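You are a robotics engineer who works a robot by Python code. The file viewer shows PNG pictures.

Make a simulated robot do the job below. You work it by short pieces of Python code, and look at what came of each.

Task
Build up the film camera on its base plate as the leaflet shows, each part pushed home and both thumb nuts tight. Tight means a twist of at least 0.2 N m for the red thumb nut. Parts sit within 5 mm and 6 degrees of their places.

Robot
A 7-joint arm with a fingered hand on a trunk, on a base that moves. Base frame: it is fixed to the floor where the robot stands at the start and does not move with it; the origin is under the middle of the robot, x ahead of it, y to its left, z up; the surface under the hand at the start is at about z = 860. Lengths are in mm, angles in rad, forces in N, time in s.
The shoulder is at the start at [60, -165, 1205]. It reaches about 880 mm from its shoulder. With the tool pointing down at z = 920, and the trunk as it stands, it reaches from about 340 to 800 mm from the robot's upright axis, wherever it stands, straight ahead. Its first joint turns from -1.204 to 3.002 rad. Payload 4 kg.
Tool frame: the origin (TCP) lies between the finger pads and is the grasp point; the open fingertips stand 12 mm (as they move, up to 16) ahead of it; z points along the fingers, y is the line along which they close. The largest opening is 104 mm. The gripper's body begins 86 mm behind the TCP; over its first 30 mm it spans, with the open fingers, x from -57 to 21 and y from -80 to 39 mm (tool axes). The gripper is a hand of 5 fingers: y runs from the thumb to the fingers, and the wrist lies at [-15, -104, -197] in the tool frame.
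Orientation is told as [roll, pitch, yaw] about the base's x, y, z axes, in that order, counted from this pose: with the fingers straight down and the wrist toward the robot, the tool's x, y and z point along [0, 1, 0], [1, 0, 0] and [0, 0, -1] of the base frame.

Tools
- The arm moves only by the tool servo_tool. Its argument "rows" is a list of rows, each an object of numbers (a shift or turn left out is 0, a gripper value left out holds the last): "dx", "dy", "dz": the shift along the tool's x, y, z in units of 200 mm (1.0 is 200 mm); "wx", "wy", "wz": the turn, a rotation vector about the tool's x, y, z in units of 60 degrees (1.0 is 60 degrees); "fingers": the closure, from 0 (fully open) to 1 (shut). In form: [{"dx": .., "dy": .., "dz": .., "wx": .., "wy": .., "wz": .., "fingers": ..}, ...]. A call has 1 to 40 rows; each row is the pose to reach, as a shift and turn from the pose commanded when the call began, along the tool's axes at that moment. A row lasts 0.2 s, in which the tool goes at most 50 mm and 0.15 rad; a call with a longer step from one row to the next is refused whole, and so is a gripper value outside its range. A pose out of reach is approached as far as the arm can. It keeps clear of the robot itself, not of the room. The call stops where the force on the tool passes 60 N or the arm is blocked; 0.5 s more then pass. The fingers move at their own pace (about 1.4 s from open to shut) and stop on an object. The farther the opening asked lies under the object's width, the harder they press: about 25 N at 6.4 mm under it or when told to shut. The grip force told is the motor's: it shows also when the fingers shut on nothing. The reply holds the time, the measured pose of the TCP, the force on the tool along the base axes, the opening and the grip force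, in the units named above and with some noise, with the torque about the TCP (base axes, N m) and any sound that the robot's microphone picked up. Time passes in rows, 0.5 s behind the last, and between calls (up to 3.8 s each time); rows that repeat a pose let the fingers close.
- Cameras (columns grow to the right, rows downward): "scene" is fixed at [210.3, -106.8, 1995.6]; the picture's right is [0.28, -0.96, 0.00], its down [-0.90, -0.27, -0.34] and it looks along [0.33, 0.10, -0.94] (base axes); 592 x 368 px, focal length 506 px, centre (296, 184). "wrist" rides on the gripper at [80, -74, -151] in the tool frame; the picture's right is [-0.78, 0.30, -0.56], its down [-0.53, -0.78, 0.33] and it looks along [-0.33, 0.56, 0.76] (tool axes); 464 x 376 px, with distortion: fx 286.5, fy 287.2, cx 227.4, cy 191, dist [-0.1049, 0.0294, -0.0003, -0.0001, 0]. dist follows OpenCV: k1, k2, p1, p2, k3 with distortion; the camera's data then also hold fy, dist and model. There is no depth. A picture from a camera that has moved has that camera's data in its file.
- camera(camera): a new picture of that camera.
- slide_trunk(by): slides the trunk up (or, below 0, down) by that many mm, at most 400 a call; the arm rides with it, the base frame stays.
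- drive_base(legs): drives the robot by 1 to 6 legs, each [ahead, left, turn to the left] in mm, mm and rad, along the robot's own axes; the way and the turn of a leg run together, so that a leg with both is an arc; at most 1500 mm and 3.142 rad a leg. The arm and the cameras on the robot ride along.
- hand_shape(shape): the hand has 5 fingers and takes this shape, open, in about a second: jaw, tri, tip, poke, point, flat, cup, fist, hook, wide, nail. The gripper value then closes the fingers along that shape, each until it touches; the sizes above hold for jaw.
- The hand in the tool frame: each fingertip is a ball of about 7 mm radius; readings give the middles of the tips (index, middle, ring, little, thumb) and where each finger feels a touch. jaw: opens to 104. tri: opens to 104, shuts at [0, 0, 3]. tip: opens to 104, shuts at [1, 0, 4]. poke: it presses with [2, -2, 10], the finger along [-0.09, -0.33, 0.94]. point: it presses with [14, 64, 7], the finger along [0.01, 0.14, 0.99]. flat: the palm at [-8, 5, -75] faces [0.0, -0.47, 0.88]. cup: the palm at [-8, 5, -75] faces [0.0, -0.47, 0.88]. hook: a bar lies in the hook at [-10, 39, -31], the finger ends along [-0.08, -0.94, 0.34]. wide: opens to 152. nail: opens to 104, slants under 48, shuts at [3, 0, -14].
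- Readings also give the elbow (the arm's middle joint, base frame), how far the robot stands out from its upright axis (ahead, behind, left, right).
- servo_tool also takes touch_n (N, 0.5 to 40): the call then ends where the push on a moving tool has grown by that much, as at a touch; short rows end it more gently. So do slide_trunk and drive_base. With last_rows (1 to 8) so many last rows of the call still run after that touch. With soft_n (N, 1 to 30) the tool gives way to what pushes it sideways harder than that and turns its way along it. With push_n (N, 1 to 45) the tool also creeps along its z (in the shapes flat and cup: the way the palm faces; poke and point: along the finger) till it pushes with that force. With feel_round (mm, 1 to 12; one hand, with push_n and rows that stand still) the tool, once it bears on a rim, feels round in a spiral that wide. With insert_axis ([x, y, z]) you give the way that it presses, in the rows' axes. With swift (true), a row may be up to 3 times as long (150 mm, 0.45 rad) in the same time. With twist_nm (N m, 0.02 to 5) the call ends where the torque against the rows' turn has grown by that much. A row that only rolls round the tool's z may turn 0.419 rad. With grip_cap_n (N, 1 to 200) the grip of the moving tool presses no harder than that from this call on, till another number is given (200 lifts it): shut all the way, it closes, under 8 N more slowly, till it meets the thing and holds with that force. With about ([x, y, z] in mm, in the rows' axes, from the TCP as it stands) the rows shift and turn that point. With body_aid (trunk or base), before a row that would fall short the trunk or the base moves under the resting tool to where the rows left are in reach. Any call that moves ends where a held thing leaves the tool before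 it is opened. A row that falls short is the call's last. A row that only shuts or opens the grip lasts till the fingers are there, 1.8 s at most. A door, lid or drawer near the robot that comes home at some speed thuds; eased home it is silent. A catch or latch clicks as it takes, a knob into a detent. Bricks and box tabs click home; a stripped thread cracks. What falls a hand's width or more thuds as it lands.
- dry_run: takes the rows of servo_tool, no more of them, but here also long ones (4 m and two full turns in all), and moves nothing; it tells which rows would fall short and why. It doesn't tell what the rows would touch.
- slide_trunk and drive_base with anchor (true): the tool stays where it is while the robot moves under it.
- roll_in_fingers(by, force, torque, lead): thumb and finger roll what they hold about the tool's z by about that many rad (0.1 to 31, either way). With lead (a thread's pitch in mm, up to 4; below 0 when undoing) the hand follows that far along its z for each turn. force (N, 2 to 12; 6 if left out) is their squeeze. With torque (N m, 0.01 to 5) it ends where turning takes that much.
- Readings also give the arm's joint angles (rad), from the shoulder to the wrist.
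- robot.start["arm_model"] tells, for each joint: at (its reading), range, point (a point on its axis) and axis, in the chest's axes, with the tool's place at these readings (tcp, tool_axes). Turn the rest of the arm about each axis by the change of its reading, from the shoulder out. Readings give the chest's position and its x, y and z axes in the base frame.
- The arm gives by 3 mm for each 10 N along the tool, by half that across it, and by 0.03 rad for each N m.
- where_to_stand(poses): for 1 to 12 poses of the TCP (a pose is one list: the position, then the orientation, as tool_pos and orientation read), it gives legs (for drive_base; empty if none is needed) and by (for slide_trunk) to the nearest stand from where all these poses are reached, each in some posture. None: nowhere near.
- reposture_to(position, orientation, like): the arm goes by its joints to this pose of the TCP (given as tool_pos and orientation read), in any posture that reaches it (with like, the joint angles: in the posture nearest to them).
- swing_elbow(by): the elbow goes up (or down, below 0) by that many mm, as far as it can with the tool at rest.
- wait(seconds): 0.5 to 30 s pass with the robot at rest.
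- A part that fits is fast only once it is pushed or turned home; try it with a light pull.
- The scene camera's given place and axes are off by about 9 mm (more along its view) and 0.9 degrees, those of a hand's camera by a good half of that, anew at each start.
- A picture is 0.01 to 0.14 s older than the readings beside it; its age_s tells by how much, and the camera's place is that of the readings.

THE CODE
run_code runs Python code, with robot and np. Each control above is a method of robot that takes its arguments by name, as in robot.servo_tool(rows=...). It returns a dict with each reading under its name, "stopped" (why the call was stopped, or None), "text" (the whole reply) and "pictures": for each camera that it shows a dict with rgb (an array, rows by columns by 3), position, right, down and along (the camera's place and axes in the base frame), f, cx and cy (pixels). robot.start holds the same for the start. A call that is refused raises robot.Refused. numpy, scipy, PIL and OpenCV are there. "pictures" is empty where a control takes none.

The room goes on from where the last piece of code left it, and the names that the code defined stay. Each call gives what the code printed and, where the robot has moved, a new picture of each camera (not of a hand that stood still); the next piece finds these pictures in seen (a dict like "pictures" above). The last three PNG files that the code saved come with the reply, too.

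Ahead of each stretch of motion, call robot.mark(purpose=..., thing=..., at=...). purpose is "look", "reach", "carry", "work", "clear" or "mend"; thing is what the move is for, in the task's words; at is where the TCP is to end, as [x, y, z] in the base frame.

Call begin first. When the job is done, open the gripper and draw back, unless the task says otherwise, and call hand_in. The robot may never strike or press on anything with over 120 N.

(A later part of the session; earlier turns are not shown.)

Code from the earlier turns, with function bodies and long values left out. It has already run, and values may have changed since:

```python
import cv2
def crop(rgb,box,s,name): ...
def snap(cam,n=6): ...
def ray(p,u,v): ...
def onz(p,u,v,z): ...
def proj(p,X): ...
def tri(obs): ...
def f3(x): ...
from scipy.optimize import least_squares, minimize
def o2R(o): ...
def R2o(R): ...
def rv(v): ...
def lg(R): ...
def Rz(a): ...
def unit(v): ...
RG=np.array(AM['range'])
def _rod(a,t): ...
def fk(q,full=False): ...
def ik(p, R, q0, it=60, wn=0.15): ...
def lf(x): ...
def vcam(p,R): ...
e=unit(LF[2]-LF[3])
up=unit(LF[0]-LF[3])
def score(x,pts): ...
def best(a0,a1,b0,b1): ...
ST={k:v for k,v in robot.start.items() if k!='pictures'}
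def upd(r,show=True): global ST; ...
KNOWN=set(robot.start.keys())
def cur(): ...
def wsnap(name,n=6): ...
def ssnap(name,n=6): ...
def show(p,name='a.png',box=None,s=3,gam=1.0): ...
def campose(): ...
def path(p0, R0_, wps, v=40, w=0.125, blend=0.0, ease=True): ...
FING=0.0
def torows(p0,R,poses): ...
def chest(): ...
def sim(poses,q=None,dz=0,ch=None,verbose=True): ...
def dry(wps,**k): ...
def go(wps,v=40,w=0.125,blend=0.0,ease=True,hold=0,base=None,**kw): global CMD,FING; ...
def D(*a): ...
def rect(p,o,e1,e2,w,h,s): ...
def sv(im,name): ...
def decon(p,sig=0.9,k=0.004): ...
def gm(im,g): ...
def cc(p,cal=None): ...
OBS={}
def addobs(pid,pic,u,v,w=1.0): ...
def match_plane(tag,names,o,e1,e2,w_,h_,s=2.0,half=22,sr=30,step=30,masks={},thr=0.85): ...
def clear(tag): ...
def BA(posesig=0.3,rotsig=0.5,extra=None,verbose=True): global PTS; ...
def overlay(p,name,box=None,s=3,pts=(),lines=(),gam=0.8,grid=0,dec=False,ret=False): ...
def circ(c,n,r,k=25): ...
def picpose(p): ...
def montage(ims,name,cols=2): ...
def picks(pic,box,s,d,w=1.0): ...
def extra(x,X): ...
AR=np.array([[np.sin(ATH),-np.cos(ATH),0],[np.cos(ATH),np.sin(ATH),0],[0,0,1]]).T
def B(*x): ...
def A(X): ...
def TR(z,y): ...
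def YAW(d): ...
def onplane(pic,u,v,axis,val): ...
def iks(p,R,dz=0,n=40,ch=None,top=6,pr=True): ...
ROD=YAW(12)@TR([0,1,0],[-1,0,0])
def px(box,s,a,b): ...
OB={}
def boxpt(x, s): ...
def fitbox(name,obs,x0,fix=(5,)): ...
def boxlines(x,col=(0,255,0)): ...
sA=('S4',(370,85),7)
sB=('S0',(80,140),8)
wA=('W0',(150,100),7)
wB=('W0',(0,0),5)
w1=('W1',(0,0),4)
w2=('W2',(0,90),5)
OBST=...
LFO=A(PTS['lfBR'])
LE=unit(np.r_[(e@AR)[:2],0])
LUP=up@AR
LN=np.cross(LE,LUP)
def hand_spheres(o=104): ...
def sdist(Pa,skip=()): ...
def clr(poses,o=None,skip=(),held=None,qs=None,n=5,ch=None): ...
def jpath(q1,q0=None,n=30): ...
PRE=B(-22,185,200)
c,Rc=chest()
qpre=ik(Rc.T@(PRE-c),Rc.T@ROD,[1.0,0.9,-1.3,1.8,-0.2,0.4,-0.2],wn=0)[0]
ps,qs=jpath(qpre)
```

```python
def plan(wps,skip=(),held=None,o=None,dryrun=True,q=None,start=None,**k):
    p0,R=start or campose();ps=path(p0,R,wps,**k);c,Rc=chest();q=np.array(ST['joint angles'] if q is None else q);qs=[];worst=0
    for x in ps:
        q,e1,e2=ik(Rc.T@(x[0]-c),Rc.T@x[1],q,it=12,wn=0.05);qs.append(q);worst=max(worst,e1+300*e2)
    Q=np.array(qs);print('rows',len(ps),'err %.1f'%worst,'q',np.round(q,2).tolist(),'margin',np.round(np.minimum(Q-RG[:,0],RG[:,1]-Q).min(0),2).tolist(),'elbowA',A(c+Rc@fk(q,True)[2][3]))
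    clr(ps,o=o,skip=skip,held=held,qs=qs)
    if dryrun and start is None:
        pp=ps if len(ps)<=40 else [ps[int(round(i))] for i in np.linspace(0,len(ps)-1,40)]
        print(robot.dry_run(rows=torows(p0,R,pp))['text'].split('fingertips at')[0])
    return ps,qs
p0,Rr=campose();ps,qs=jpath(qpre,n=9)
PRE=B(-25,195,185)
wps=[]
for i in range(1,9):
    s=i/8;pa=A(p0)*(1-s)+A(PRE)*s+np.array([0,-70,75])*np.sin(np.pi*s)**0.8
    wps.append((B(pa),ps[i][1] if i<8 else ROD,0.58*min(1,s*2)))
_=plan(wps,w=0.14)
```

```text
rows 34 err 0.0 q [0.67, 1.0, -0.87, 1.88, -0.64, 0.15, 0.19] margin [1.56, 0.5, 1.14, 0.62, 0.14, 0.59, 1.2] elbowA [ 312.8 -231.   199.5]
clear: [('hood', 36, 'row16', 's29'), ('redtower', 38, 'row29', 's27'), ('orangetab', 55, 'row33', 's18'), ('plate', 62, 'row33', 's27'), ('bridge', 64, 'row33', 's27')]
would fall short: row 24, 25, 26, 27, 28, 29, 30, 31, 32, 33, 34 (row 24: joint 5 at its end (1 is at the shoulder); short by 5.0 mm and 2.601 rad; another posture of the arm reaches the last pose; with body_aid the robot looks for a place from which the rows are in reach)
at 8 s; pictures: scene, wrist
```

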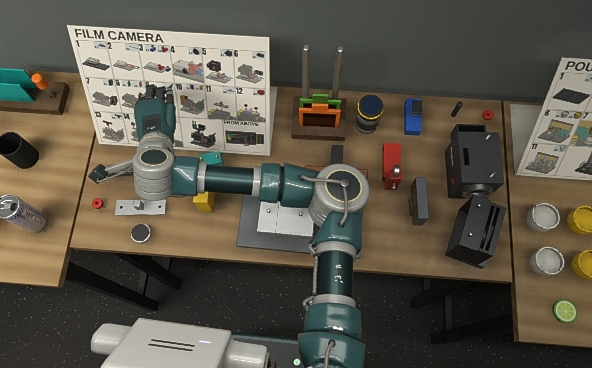

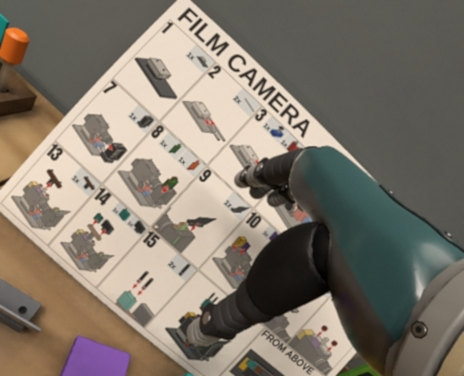

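```python
def torows(p0,R,poses):
    rows=[];prev=np.zeros(3)
    for p,Rr,f in poses:
        d=R.T@(p-p0)/200;a=lg(R.T@Rr);n=np.linalg.norm(a)
        if n>1e-6:
            a=min((a*(1+2*np.pi*k/n) for k in(-1,0,1)),key=lambda b:np.linalg.norm(b-prev))
        prev=a;a=a/(np.pi/3)
        rows.append(dict(dx=float(d[0]),dy=float(d[1]),dz=float(d[2]),wx=float(a[0]),wy=float(a[1]),wz=float(a[2]),fingers=float(f)))
    return rows
_=plan(wps,w=0.14)
c,Rc=chest();ch2=(c+[0,0,80],Rc)
print('pre');sol=iks(PRE,ROD,dz=80,n=25);print('rod');iks(B(-48,299,160),ROD,dz=80,n=25)
def jpath(q1,q0=None,n=30,ch=None):
    c,Rc=ch or chest();q0=np.array(ST['joint angles'] if q0 is None else q0);qs=np.linspace(q0,q1,n);ps=[]
    for q in qs:
        p,R=fk(q);ps.append((c+Rc@p,Rc@R,FING))
    return ps,qs
qpre=ik(Rc.T@(PRE-ch2[0]),Rc.T@ROD,[0.6,0.9,-1.0,1.7,-0.2,0.4,-0.2],wn=0)[0];print(np.round(qpre,2).tolist())
ps,qs=jpath(qpre,ch=ch2);clr(ps,qs=qs,ch=ch2)
for x in ps[::3]: print(A(x[0]),x[1][:,2]@AR,x[1][:,0]@AR)
```

```text
rows 34 err 0.0 q [0.67, 1.0, -0.87, 1.88, -0.64, 0.15, 0.19] margin [1.56, 0.5, 1.14, 0.62, 0.14, 0.59, 1.2] elbowA [ 312.8 -231.   199.5]
clear: [('hood', 36, 'row16', 's29'), ('redtower', 38, 'row29', 's27'), ('orangetab', 55, 'row33', 's18'), ('plate', 62, 'row33', 's27'), ('bridge', 64, 'row33', 's27')]
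every row is in reach

pre
   [0.87, 1.02, -1.33, 1.74, 0.8, 0.31, -1.25] m 0.77 elbowA [ 312.5 -210.3  301.1]
   [0.4, 0.83, -0.65, 1.74, -0.7, 0.29, 0.02] m 0.77 elbowA [ 276.5 -254.8  210.4]
   [0.19, 0.21, 0.07, 1.74, -1.66, 0.94, 0.47] m 0.61 elbowA [ 106.7 -281.   101.2]
   [0.9, 1.02, -1.37, 1.74, -2.29, -0.33, 1.86] m 0.58 elbowA [ 313.2 -207.7  305.9]
   [0.22, 0.52, -0.23, 1.74, 1.77, -0.61, -2.7] m 0.31 elbowA [ 199.5 -280.1  137.7]
   [0.47, 0.88, -0.76, 1.74, 2.7, -0.25, 2.95] m 0.06 elbowA [ 287.  -247.5  227.1]
rod
   [1.09, 0.73, -1.56, 1.27, 0.71, 0.46, -1.02] m 1.01 elbowA [ 245.1 -125.6  302. ]
   [0.64, 0.55, -0.7, 1.28, -0.74, 0.47, -0.05] m 0.96 elbowA [ 202.1 -173.7  196.3]
   [1.17, 0.73, -1.69, 1.28, -2.28, -0.51, 2.03] m 0.59 elbowA [ 244.4 -117.7  317.6]
   [0.48, 0.15, -0.01, 1.28, -1.58, 0.9, 0.24] m 0.55 elbowA [  83.3 -190.1  134.8]
   [1.58, -0.28, 2.48, 1.27, 2.7, 1.64, -0.85] m 0.08 elbowA [-50.1 -34.2 410.5]
   [0.5, 0.28, -0.21, 1.28, 1.76, -0.75, -2.92] m 0.08 elbowA [ 125.4 -190.1  145.2]
[0.52, 0.91, -0.84, 1.74, -0.23, 0.24, -0.37]
clear: [('yellow', 55, 'row11', 's15'), ('redtower', 56, 'row29', 's27'), ('orangetab', 57, 'row29', 's18'), ('bridge', 60, 'row27', 's27'), ('plate', 62, 'row29', 's27')]
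[-350.6  131.8  265.2] [-0.1  0.4 -0.9] [-1.  -0.3 -0. ]
[-345.9  104.6  216. ] [-0.3  0.  -0.9] [-0.9 -0.2  0.3]
[-342.7   73.7  191.7] [-0.5 -0.2 -0.8] [-0.8  0.1  0.6]
[-337.4   51.   190.2] [-0.8 -0.4 -0.5] [-0.7  0.4  0.6]
[-325.3   44.5  204.4] [-0.9 -0.4 -0.2] [-0.4  0.7  0.6]
[-301.9   56.9  224.1] [-1.  -0.2  0.1] [-0.2  0.9  0.3]
[-264.3   84.9  239.6] [-0.9  0.1  0.4] [ 0.1  1.  -0.1]
[-212.2  121.5  243.5] [-0.8  0.4  0.4] [ 0.2  0.9 -0.5]
[-147.7  157.6  232.6] [-0.6  0.7  0.4] [ 0.2  0.6 -0.8]
[-75.1 184.8 207.6] [-0.4  0.9  0.2] [ 0.1  0.2 -1. ]
at 8 s; pictures: scene, wrist
```

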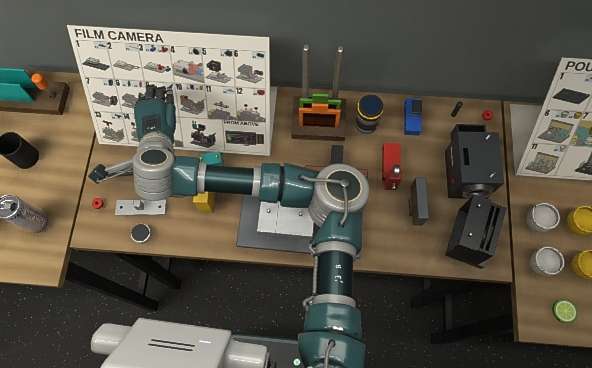

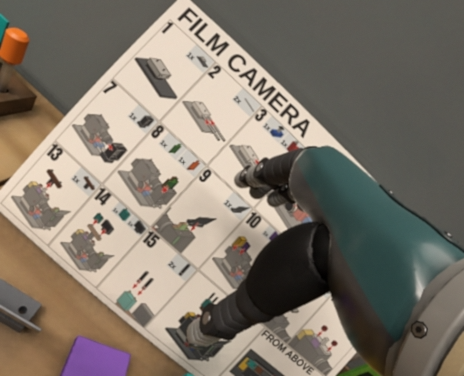

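```python
KNOWN|={"joints allow a turn about the tool's z of"}
robot.mark(purpose='reach',thing='rod',at=B(-48,299,160))
upd(robot.slide_trunk(by=80))
p0,Rr=campose();ps,qs=jpath(qpre,n=9)
wps=[]
for i in range(1,9):
    s=i/8;pa=A(p0)*(1-s)+A(PRE)*s+np.array([0,-80,25])*np.sin(np.pi*s)**0.8
    wps.append((B(pa),ps[i][1] if i<8 else ROD,0.58*min(1,s*1.5)))
_=plan(wps,w=0.14)
go(wps[:3],w=0.14);W5=wsnap('W5',12);overlay('W5','a.png',s=3,grid=20,dec=True);print(ST['joint angles'],A(ST['elbow']))
```

```text
t 9.0 pos [586.5, 326.2, 1123.4] ori [ -0.1 -23.9  29. ] F [0.8, -0.1, 0.4] T [-0.01, 0.0, 0.0] open 103.6 grip 0.0 | stop: None 
rows 34 err 0.0 q [0.46, 0.87, -0.75, 1.74, -0.44, 0.26, -0.2] margin [1.56, 0.5, 1.12, 0.71, 0.14, 0.59, 1.22] elbowA [ 286.2 -247.9  228. ]
clear: [('redtower', 35, 'row28', 's27'), ('orangetab', 55, 'row33', 's18'), ('plate', 61, 'row32', 's27'), ('handle', 63, 'row29', 's27'), ('bridge', 64, 'row33', 's27')]
every row is in reach

t 12.4 pos [558.1, 196.8, 1118.9] ori [62.6 46.6 16.4] F [-0.8, 0.6, -0.4] T [-0.01, 0.04, 0.02] open 70.4 grip 0.1 | stop: None 
  at [ 556.9  196.5 1118.7] [62.7 46.7 16.2] err [ 0.  -1.2  1.4] [ 0.1 -0.3  0.1]
[1.011, 0.531, -0.929, 1.749, -1.655, 1.218, -1.475] [ 196.4 -102.8  276.1]
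at 12 s; pictures: scene, wrist, a.png
```

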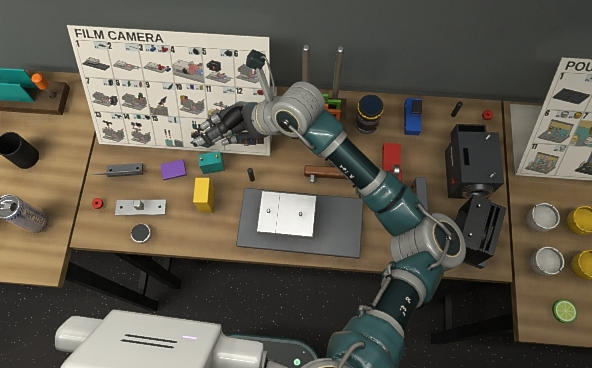

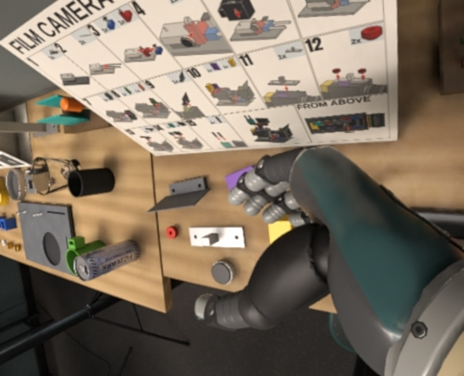

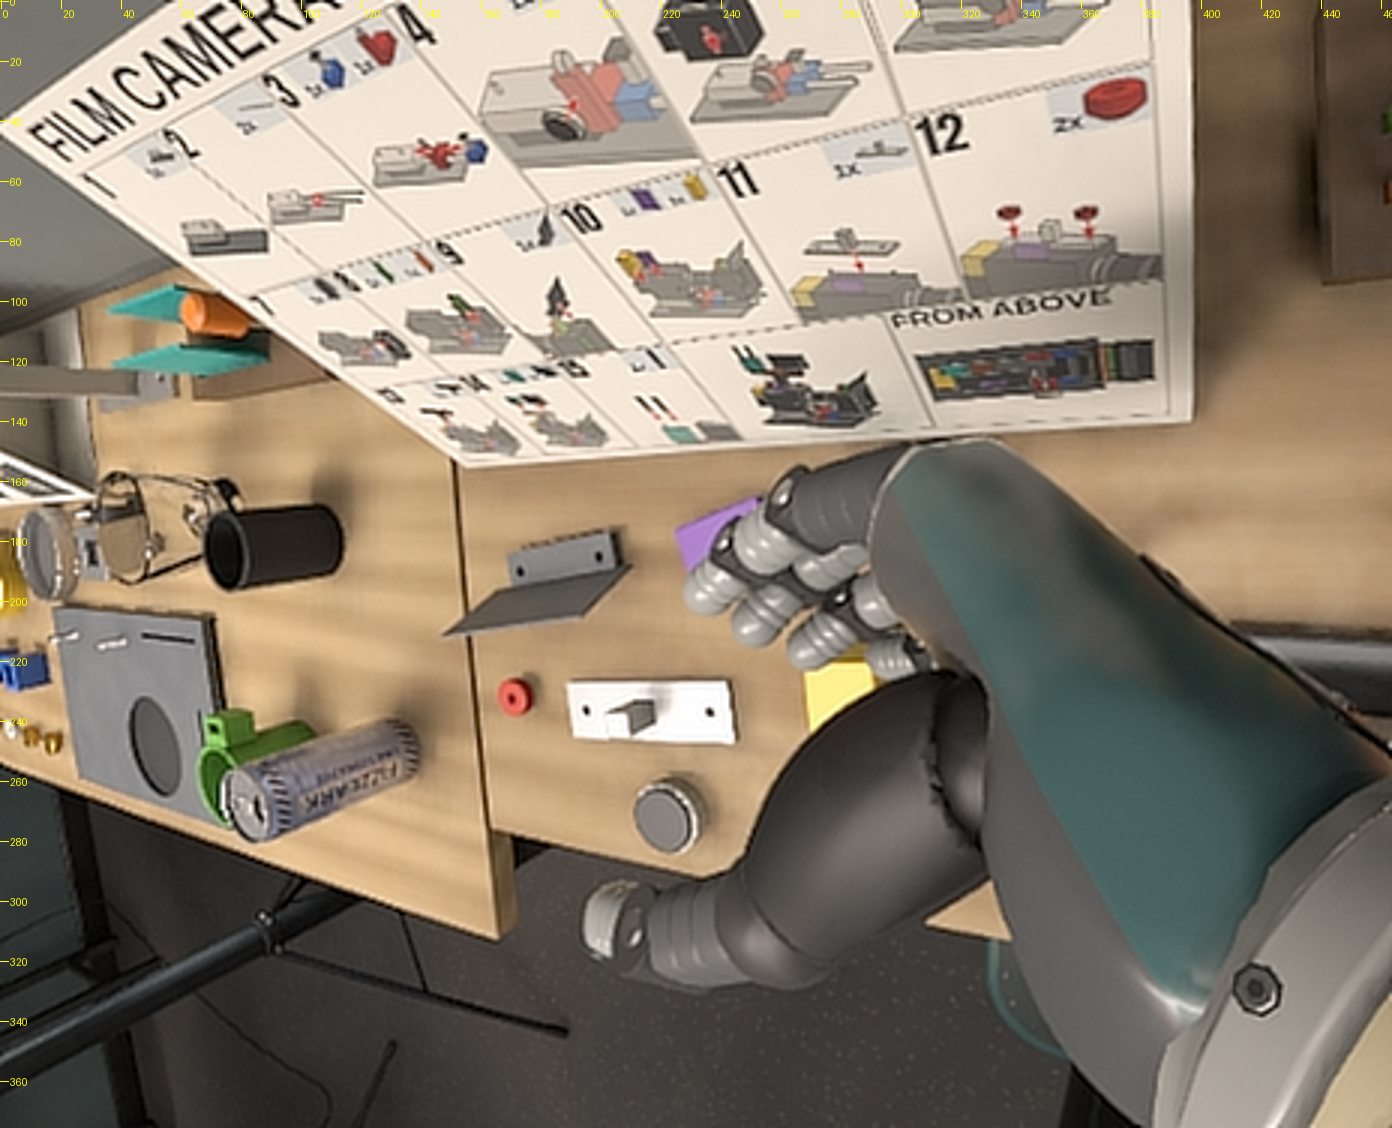

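```python
_=plan(wps[3:],w=0.14,dryrun=False)
go(wps[3:],w=0.14);W6=wsnap('W6',12);S6=ssnap('S6',8);overlay('W6','a.png',s=3,grid=20,dec=True,lines=boxlines(OBST['rodL'])+boxlines(OBST['rodR'])+boxlines(OBST['greentab'])+boxlines(OBST['orangetab']));print(ST['joint angles'],A(ST['elbow']),ST['fingertips'])
```

```text
rows 22 err 0.0 q [0.42, 0.84, -0.7, 1.73, -0.59, 0.28, -0.08] margin [1.51, 0.95, 1.65, 0.77, 1.24, 0.8, 1.53] elbowA [ 280.4 -252.1  219.5]
clear: [('redtower', 35, 'row16', 's27'), ('orangetab', 55, 'row21', 's18'), ('plate', 61, 'row20', 's27'), ('handle', 63, 'row17', 's27'), ('bridge', 64, 'row21', 's27')]
t 17.4 pos [711.1, 23.5, 1044.8] ori [-89.7   0.1 113. ] F [-0.2, -0.5, 0.7] T [-0.02, 0.0, 0.01] open 44.8 grip 0.1 | stop: None 
  at [ 711.7   24.2 1046.7] [-89.7  -0.2 113.1] err [4.7 1.6 1.7] [ 0.1  0.3 -0.1]
[0.428, 0.824, -0.693, 1.737, -0.681, 0.267, -0.002] [ 280.9 -250.6  217. ] [[6.4, 29.1, 4.6], [-10.6, 29.9, 4.5], [-28.1, 29.6, -0.3], [-43.4, 32.1, -12.2], [0.4, -29.7, 3.0]]
at 17 s; pictures: scene, wrist, a.png
```

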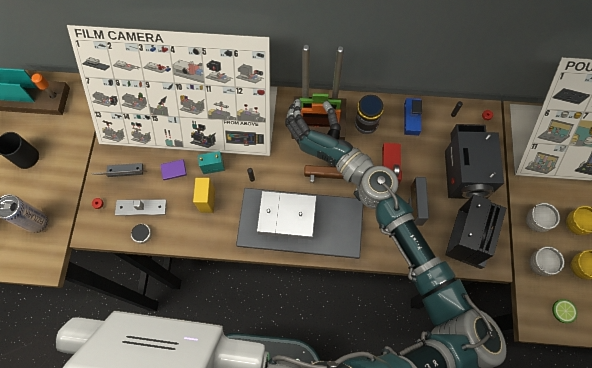

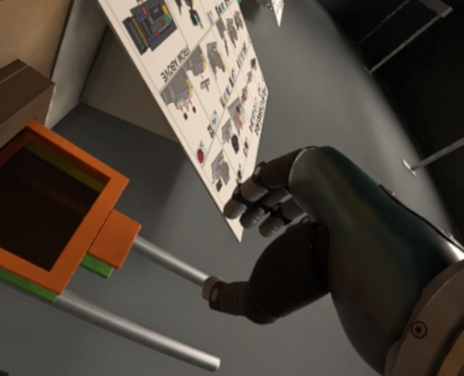

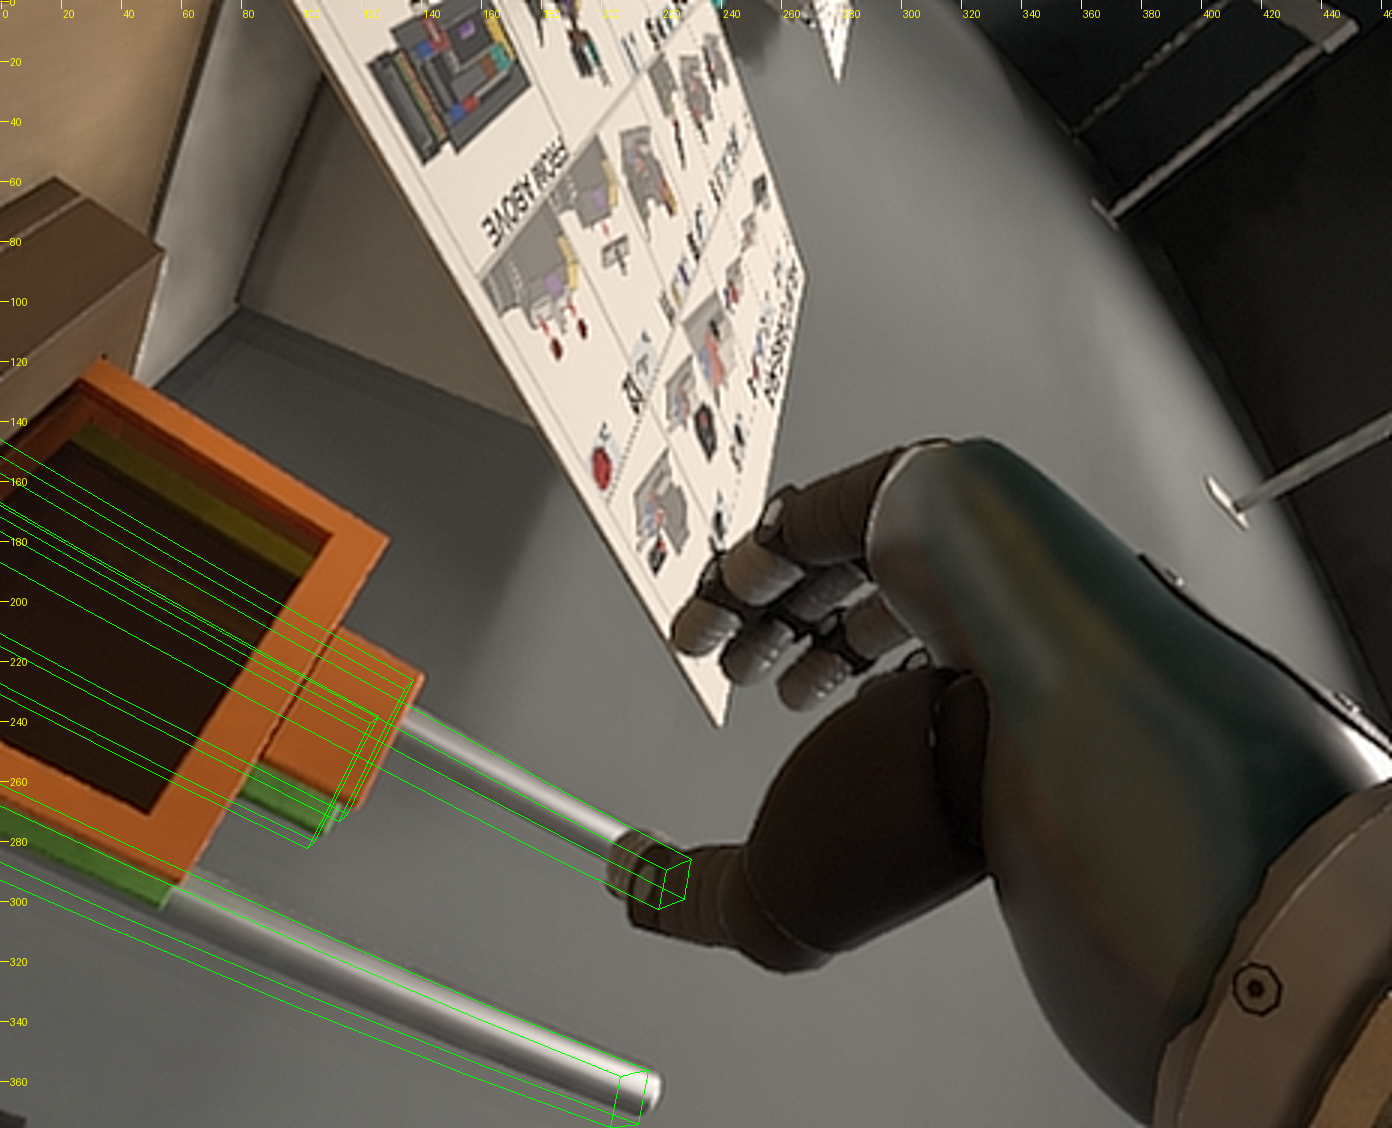

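```python
def leafplane():
    X=np.array([v for k,v in PTS.items() if k.startswith('lf') and k!='lfBR' and len(OBS[k])>=3]);m=np.median(X,0)
    for _ in range(3):
        m=X.mean(0);n=np.linalg.svd(X-m)[2][2];d=(X-m)@n;X=X[np.abs(d)<2.5*d.std()]
    n=n*np.sign(n[2]);e1=unit(np.cross([0,0,1],n));u1=np.cross(n,e1);o=PTS['lfBR']-n*((PTS['lfBR']-m)@n)
    print('leaf',d.std(),np.degrees(np.arcsin(n[2])),np.degrees(np.arctan2(e1[0],-e1[1])));return o-e1*420+u1*300,e1,u1
m2=np.ones((376,464));cv2.fillPoly(m2,[np.array([[222,200],[255,150],[300,140],[464,240],[464,376],[190,330],[190,280],[240,260]])],0)
for it in range(2):
    o_,e1,u1=leafplane()
    for k in [k for k in OBS if k.startswith('lf') and k!='lfBR']: del OBS[k]
    match_plane('lf',['W3','W4','W5','W6','W2','W1','S0'],o_-e1*25+u1*25,e1,-u1,470,340,masks={'W5':m2,'W6':m2},step=36,thr=0.9)
    if it==0:
        picks('W6',(0,0),3,dict(rackFLb=(55,176)),0.5);picks('W5',(0,0),3,dict(lfBR=(1192,420)),0.3)
    x=BA(posesig=0.5,rotsig=1.0,extra=extra)
```

```text
leaf 0.3876234105536034 29.834843820590052 12.510252354071024
250 points
wrist [ -0.4  -3.4 -16.9  -0.    2.6   5.6] +- [0.5 0.5 0.5 1.3 1.2 1.1]
scene [ -1.2  -2.2  12.4  -3.3 -14.8  -3.2] +- [1.4 2.  1.4 1.8 1.4 1.2]
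S0 268 med px 0.04 
W0 14 med px 0.09 [ 0.2 -0.2  0.2  0.1  0.4  0.5]
W1 41 med px 0.05 [-0.1 -0.1 -0.2 -0.  -0.4  0.2]
W2 129 med px 0.03 [-0.1 -0.6 -0.3  1.  -0.1  0.3]
W3 134 med px 0.03 [ 0.2  0.9 -0.3 -0.2 -0.1  0.1]
W4 120 med px 0.02 [ 0.1  0.2  0.7 -0.5  0.6 -0.3]
W5 202 med px 0.04 [-0.7 -0.2 -0.  -0.9 -1.1 -0. ]
W6 97 med px 0.05 [ 0.2 -0.2 -0.6  0.7  0.6 -0.6]
leaf 0.13934774351862378 29.999596539822807 12.31051284736417
259 points
wrist [ -0.3  -3.6 -16.9  -0.5   2.2   5.7] +- [0.5 0.5 0.5 1.2 1.1 1.1]
scene [ -1.2  -1.8  12.5  -3.  -14.9  -3. ] +- [1.4 1.9 1.4 1.8 1.3 1.2]
S0 275 med px 0.04 
W0 14 med px 0.09 [ 0.2 -0.2  0.2  0.1  0.4  0.5]
W1 40 med px 0.05 [-0.1 -0.1 -0.2 -0.  -0.4  0.1]
W2 136 med px 0.04 [-0.1 -0.6 -0.3  1.1 -0.1  0.4]
W3 138 med px 0.04 [ 0.2  0.9 -0.2 -0.2 -0.2  0.2]
W4 124 med px 0.02 [ 0.1  0.2  0.7 -0.3  0.6 -0.2]
W5 207 med px 0.04 [-0.8 -0.3 -0.1 -1.1 -0.9 -0.1]
W6 138 med px 0.06 [ 0.2 -0.2 -0.6  0.5  0.4 -0.7]
at 17 s; pictures: none, as the robot has not moved
```

```python
for k,X in PTS.items():
    if not k.startswith('lf') or k=='lfBR': print(k,A(X),end='; ')
print()
for k,z in (('plFL',PTS['plBR'][2]),('brFL',PTS['brBR'][2])): print(k,A(onz(cc('S0'),*OBS[k]['S0'][:2],z)))
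def cyl(a,b,r,p):
    a=np.asarray(a,float);b=np.asarray(b,float);c=cc(p);ax=unit(b-a);n=unit(np.cross(ax,c['position']-a))
    return [np.array([a+n*r,b+n*r]),np.array([a-n*r,b-n*r]),circ(a,ax,r),circ(b,ax,r)]
L=[]
for k in('rodL','rodR'): L+=cyl(PTS[k]-[0,0,230],PTS[k],7.5,'W6')
overlay('W6','a.png',(0,100,260,376),5,lines=L,pts=[PTS[k] for k in('orgTL','orgTR','grnTR')],grid=10,dec=True)
```

```text
rodL [-49.5 295.8 255.3]; rodR [ 20.3 298.6 255.3]; plBL [-170.1   66.5   12.6]; plBR [107.5  66.   12.7]; plFR [107.6 -71.8  12.6]; brBL [-121.1   43.1   70.7]; brBR [-1.4 42.7 70.7]; brFR [ -1.4 -49.2  70.7]; pin1 [-101.4   -2.8   80.3]; pin2 [-31.7  -3.3  80.3]; lens [103.1 258.8 107.1]; rackFLb [-74.3 207.1   3.1]; rackFRb [ 54.  213.9   3. ]; orgTL [-29.5 237.5 132.4]; orgTR [  5.9 239.7 132.4]; grnTL [-30.7 261.7 132.4]; grnTR [  4.8 263.7 132.4]; ant1 [-156.    93.1   61.8]; hpost1 [ 24.8 187.9  30. ]; hpost2 [ 50.9 188.5  30. ]; redBL [146.6 204.5  29.4]; redBR [184.8 206.4  29.3]; lfBR [-122.   157.5    3.1]; seamB [-81.3  43.1  70.7]; 
plFL [-170.5  -72.6   12.7]
brFL [-121.4  -48.1   70.7]
at 17 s; pictures: a.png
```

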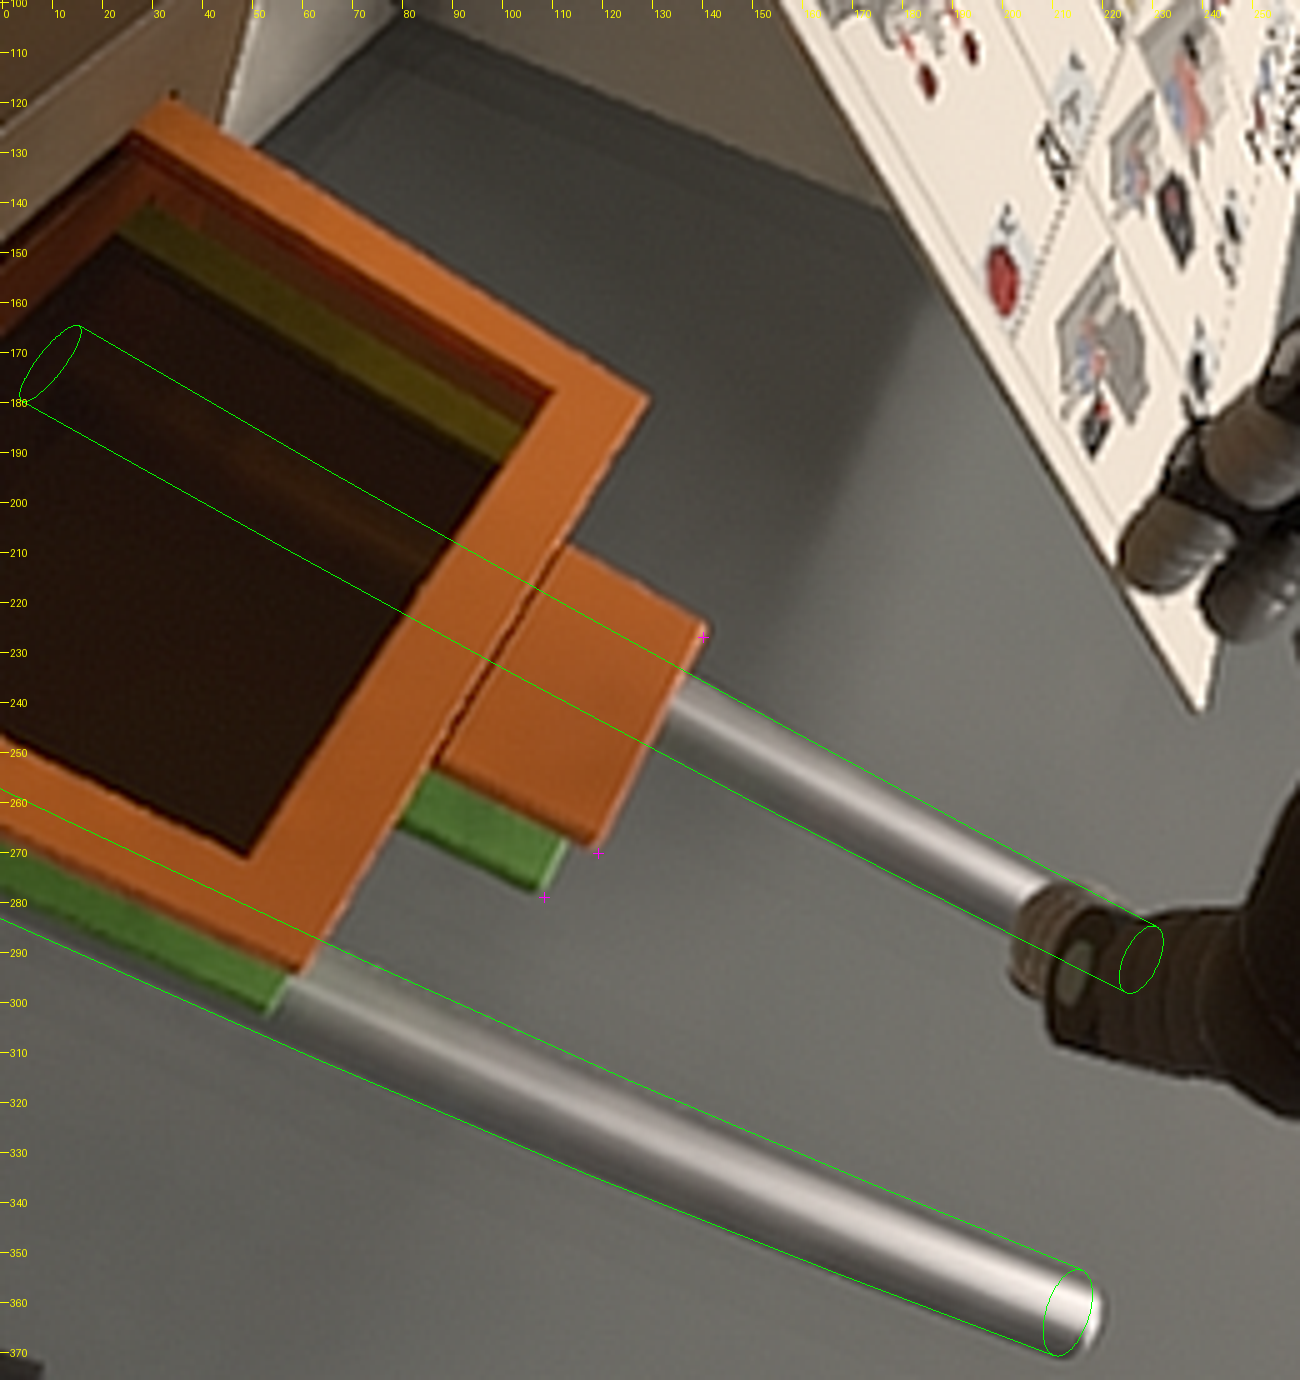

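```python
AO=B(-1.4,-3.2,3);LFO=A(PTS['lfBR'])
G=B(-48.1,299.0,160)-ROD[:,2]*1.0
wps=[(G-ROD[:,2]*55+[0,0,6],ROD,0.58),(G,ROD,0.62,20)]
_=plan(wps,skip=('rodL',),dryrun=False)
go(wps);W7=wsnap('W7',6)
L=cyl(PTS['rodL']-[0,0,230],PTS['rodL'],7.5,'W7')
p_,R_=campose();print('rod in tool',(B(-48.1,299,160)-p_)@R_)
overlay('W7','a.png',(0,100,300,376),4,lines=L,grid=10,dec=True)
```

```text
rows 6 err 0.0 q [0.64, 0.56, -0.73, 1.29, -0.71, 0.45, -0.07] margin [1.61, 0.96, 1.84, 0.83, 2.16, 1.56, 2.93] elbowA [ 208.8 -172.1  198.6]
clear: [('orangetab', 11, 'row5', 's22'), ('greentab', 16, 'row5', 's21'), ('handle', 17, 'row5', 's27'), ('rodR', 17, 'row5', 's19'), ('orange', 28, 'row5', 's22')]
t 19.0 pos [797.7, 65.6, 1020.7] ori [-90.4   0.2 113.6] F [0.0, -0.3, 0.2] T [0.0, 0.0, -0.02] open 40.6 grip 0.1 | stop: None 
  at [ 796.7   65.6 1021.9] [-90.3   0.  113.6] err [-3.5 -0.1 -1.1] [ 0.1 -0.3  0.5]
rod in tool [-1.1 -1.3  4.3]
at 19 s; pictures: scene, wrist, a.png
```

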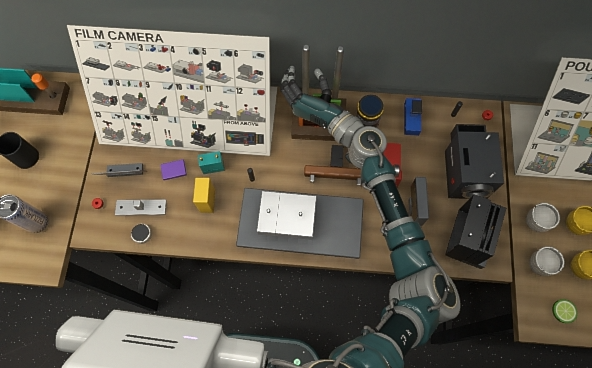

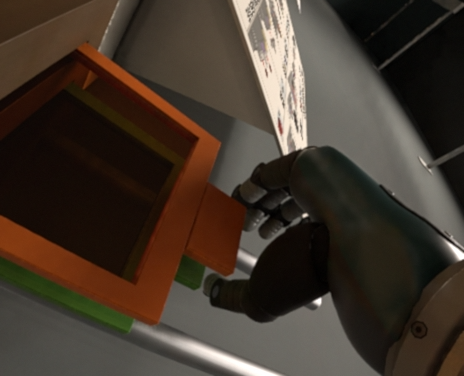

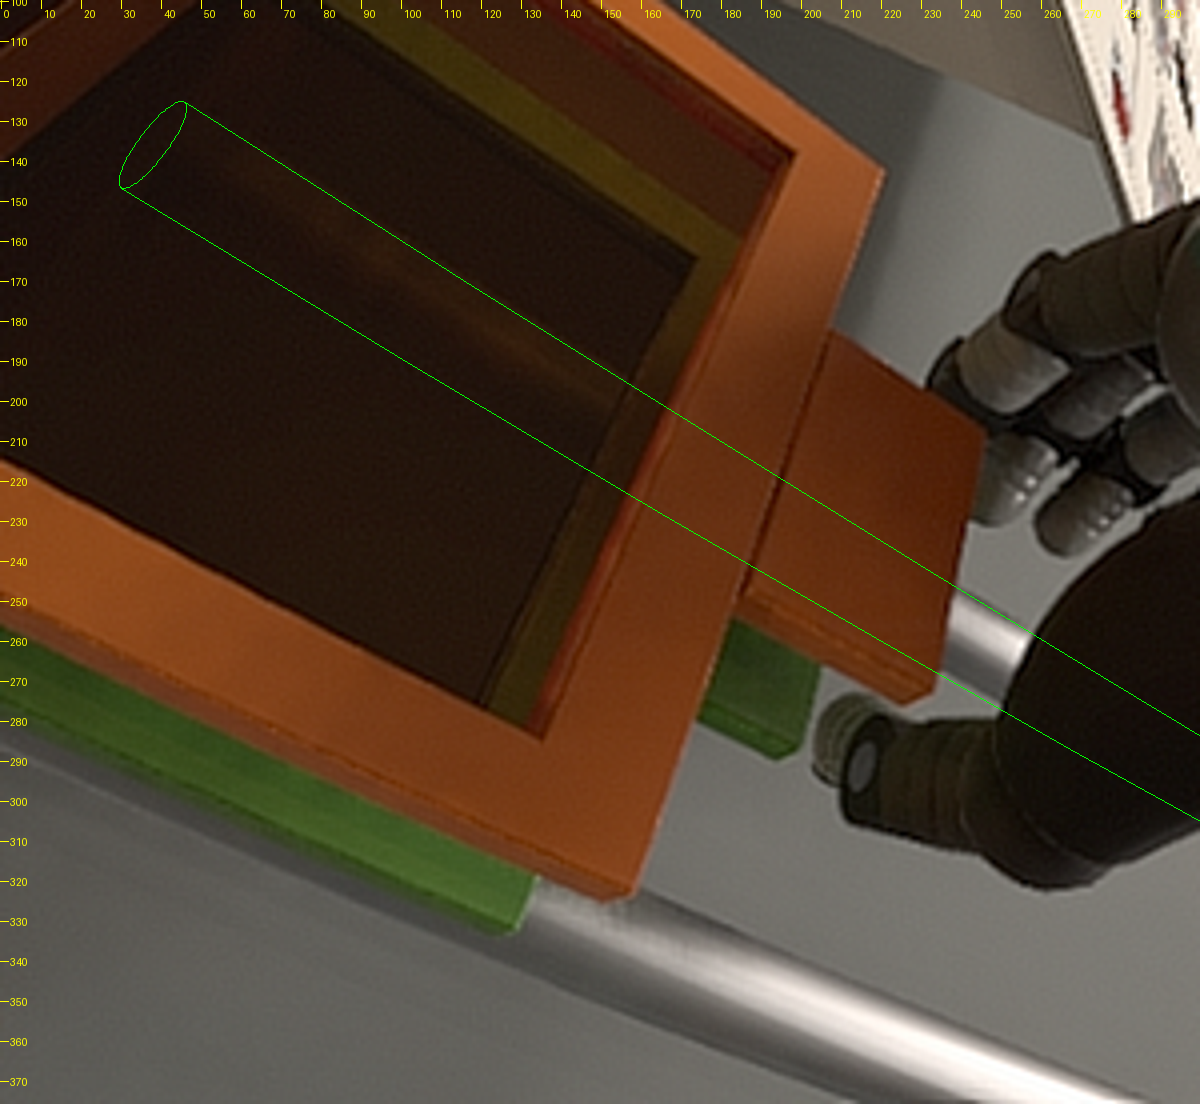

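```python
def grip(f,**kw):
    global FING
    r=upd(robot.servo_tool(rows=[dict(fingers=f)]+[dict(fingers=f)]*kw.pop('n',0),**kw));FING=f;print('  tips',ST['fingertips']);return r
p_,R_=campose()
rows=torows(p_,R_,[(G,ROD,0.72),(G,ROD,0.8),(G,ROD,1.0),(G,ROD,1.0)])
r=upd(robot.servo_tool(rows=rows));FING=1.0;print(r['text'])
p_,R_=campose();print('rod in tool',(B(-48.1,299,160)-p_)@R_)
W8=wsnap('W8',6);overlay('W8','a.png',(100,130,340,376),4,lines=cyl(PTS['rodL']-[0,0,230],PTS['rodL'],7.5,'W8'),grid=10,dec=True,gam=0.6)
```

```text
t 20.9 pos [802.6, 64.0, 1021.4] ori [-89.8   0.5 113. ] F [0.0, -0.2, 0.7] T [-0.01, 0.0, -0.01] open 13.9 grip 16.9 | stop: None {'mean force': [0.01, -0.05, 0.13], 'touch': [None, [-10.6, -0.1, 2.5], None, None, [0.2, -12.9, 1.2]]}
t: 20.9
tool_pos: [802.6, 64.0, 1021.4]
orientation: [-1.568, 0.009, 1.973]
force: [0.0, -0.2, 0.7]
mean force: [0.01, -0.05, 0.13]
ft_torque: [-0.01, 0.0, -0.01]
opening: 13.9
grasp_force: 16.9
shape: jaw
fingertips: [[5.4, 17.1, 4.0], [-11.2, 5.5, 4.0], [-27.5, 7.1, 0.2], [-42.6, 8.1, -11.8], [0.6, -20.1, 3.3]]
touch: [-, [-10.6, -0.1, 2.5], -, -, [0.2, -12.9, 1.2]]
joint angles: [0.648, 0.574, -0.744, 1.307, -0.714, 0.429, -0.058]
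elbow: [389.8, -277.4, 1063.6]
joints allow a turn about the tool's z of: [2.269, -0.524]
trunk travel left (down, up): [-780.0, 130.0]
robot x, y, heading: [75.6, 1.9, 0.199]
stands out: [740.0, 240.0, 240.0, 421.0]
chest position: [83.1, -0.5, 1288.9]
chest axes: [[0.9801, 0.1985, -0.0027], [-0.1985, 0.9801, 0.0025], [0.0031, -0.0019, 1.0]]
rod in tool [0.9 0.8 0.3]
at 21 s; pictures: scene, wrist, a.png
```

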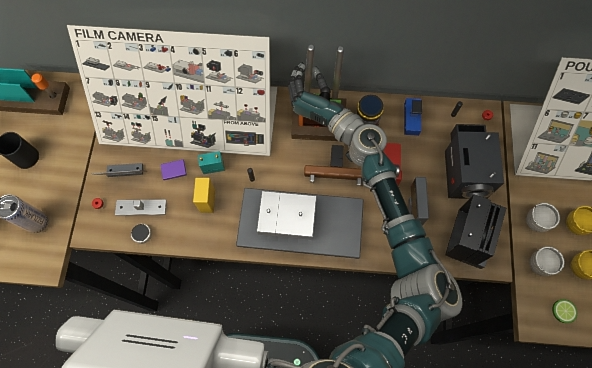

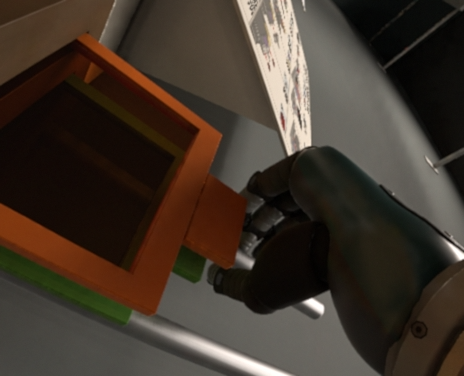

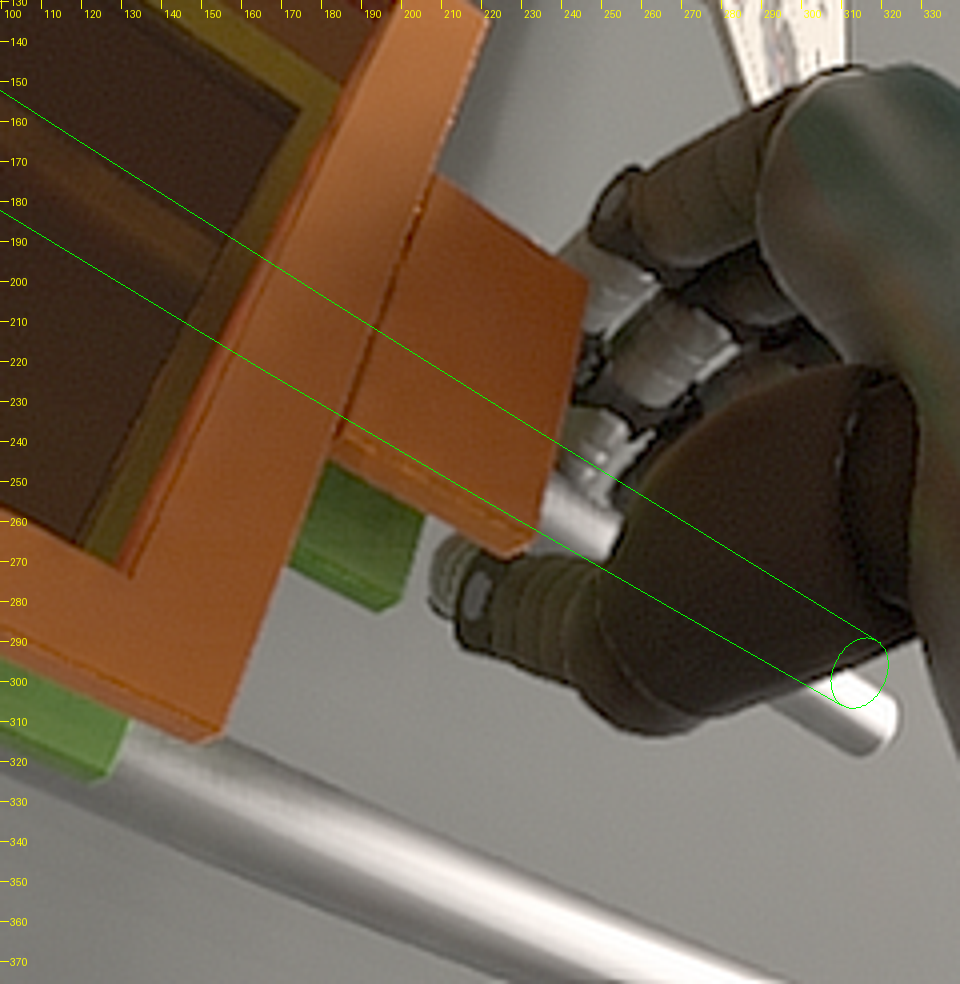

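```python
r=upd(robot.wait(seconds=0.5));print(r['text'])
```

```text
t 21.4 pos [801.3, 65.2, 1023.1] ori [-89.8   0.6 113. ] F [-0.4, 1.7, 0.1] T [-0.09, 0.0, -0.04] open 8.4 grip 24.7 | stop: None {'mean force': [0.63, 0.15, 0.36], 'touch': [None, None, None, [-43.8, 6.9, -19.1], None]}
t: 21.4
tool_pos: [801.3, 65.2, 1023.1]
orientation: [-1.568, 0.01, 1.973]
force: [-0.4, 1.7, 0.1]
mean force: [0.63, 0.15, 0.36]
ft_torque: [-0.09, 0.0, -0.04]
opening: 8.4
grasp_force: 24.7
shape: jaw
fingertips: [[5.8, 7.8, 1.4], [-9.6, 1.3, 1.6], [-27.1, 3.0, -1.7], [-42.6, 8.1, -11.8], [0.7, 0.3, -1.7]]
touch: [-, -, -, [-43.8, 6.9, -19.1], -]
joint angles: [0.649, 0.574, -0.745, 1.307, -0.716, 0.428, -0.058]
elbow: [392.5, -279.6, 1063.4]
trunk travel left (down, up): [-780.0, 130.0]
robot x, y, heading: [75.6, 1.9, 0.2]
stands out: [732.0, 240.0, 240.0, 420.0]
chest position: [83.2, -0.1, 1288.9]
chest axes: [[0.9801, 0.1987, -0.0028], [-0.1987, 0.9801, 0.0022], [0.0031, -0.0016, 1.0]]
at 22 s; pictures: scene, wrist
```

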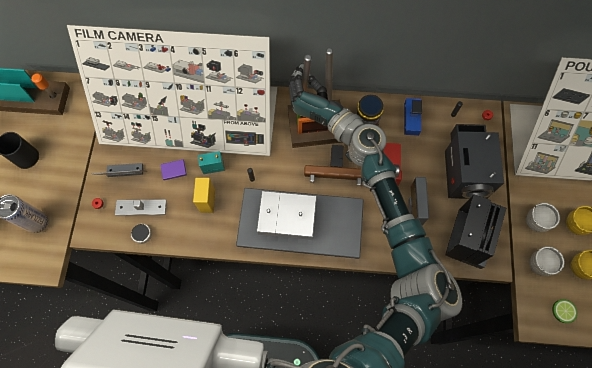

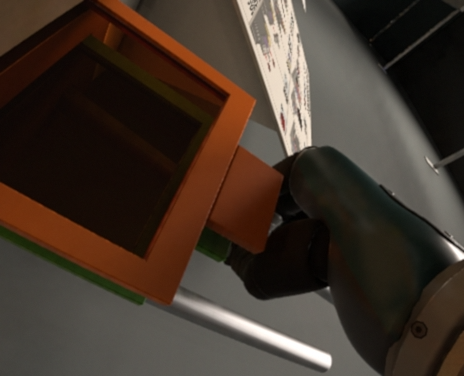

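```python
S9=ssnap('S9',10);W9=wsnap('W9',8)
montage([overlay('S6',None,(270,30,400,170),6,ret=True,grid=10),overlay('S9',None,(270,30,400,170),6,ret=True,grid=10)],'a.png')
overlay('W9','b.png',s=3,dec=True,gam=0.6,grid=20)
```

```text
at 23 s; pictures: a.png, b.png
```

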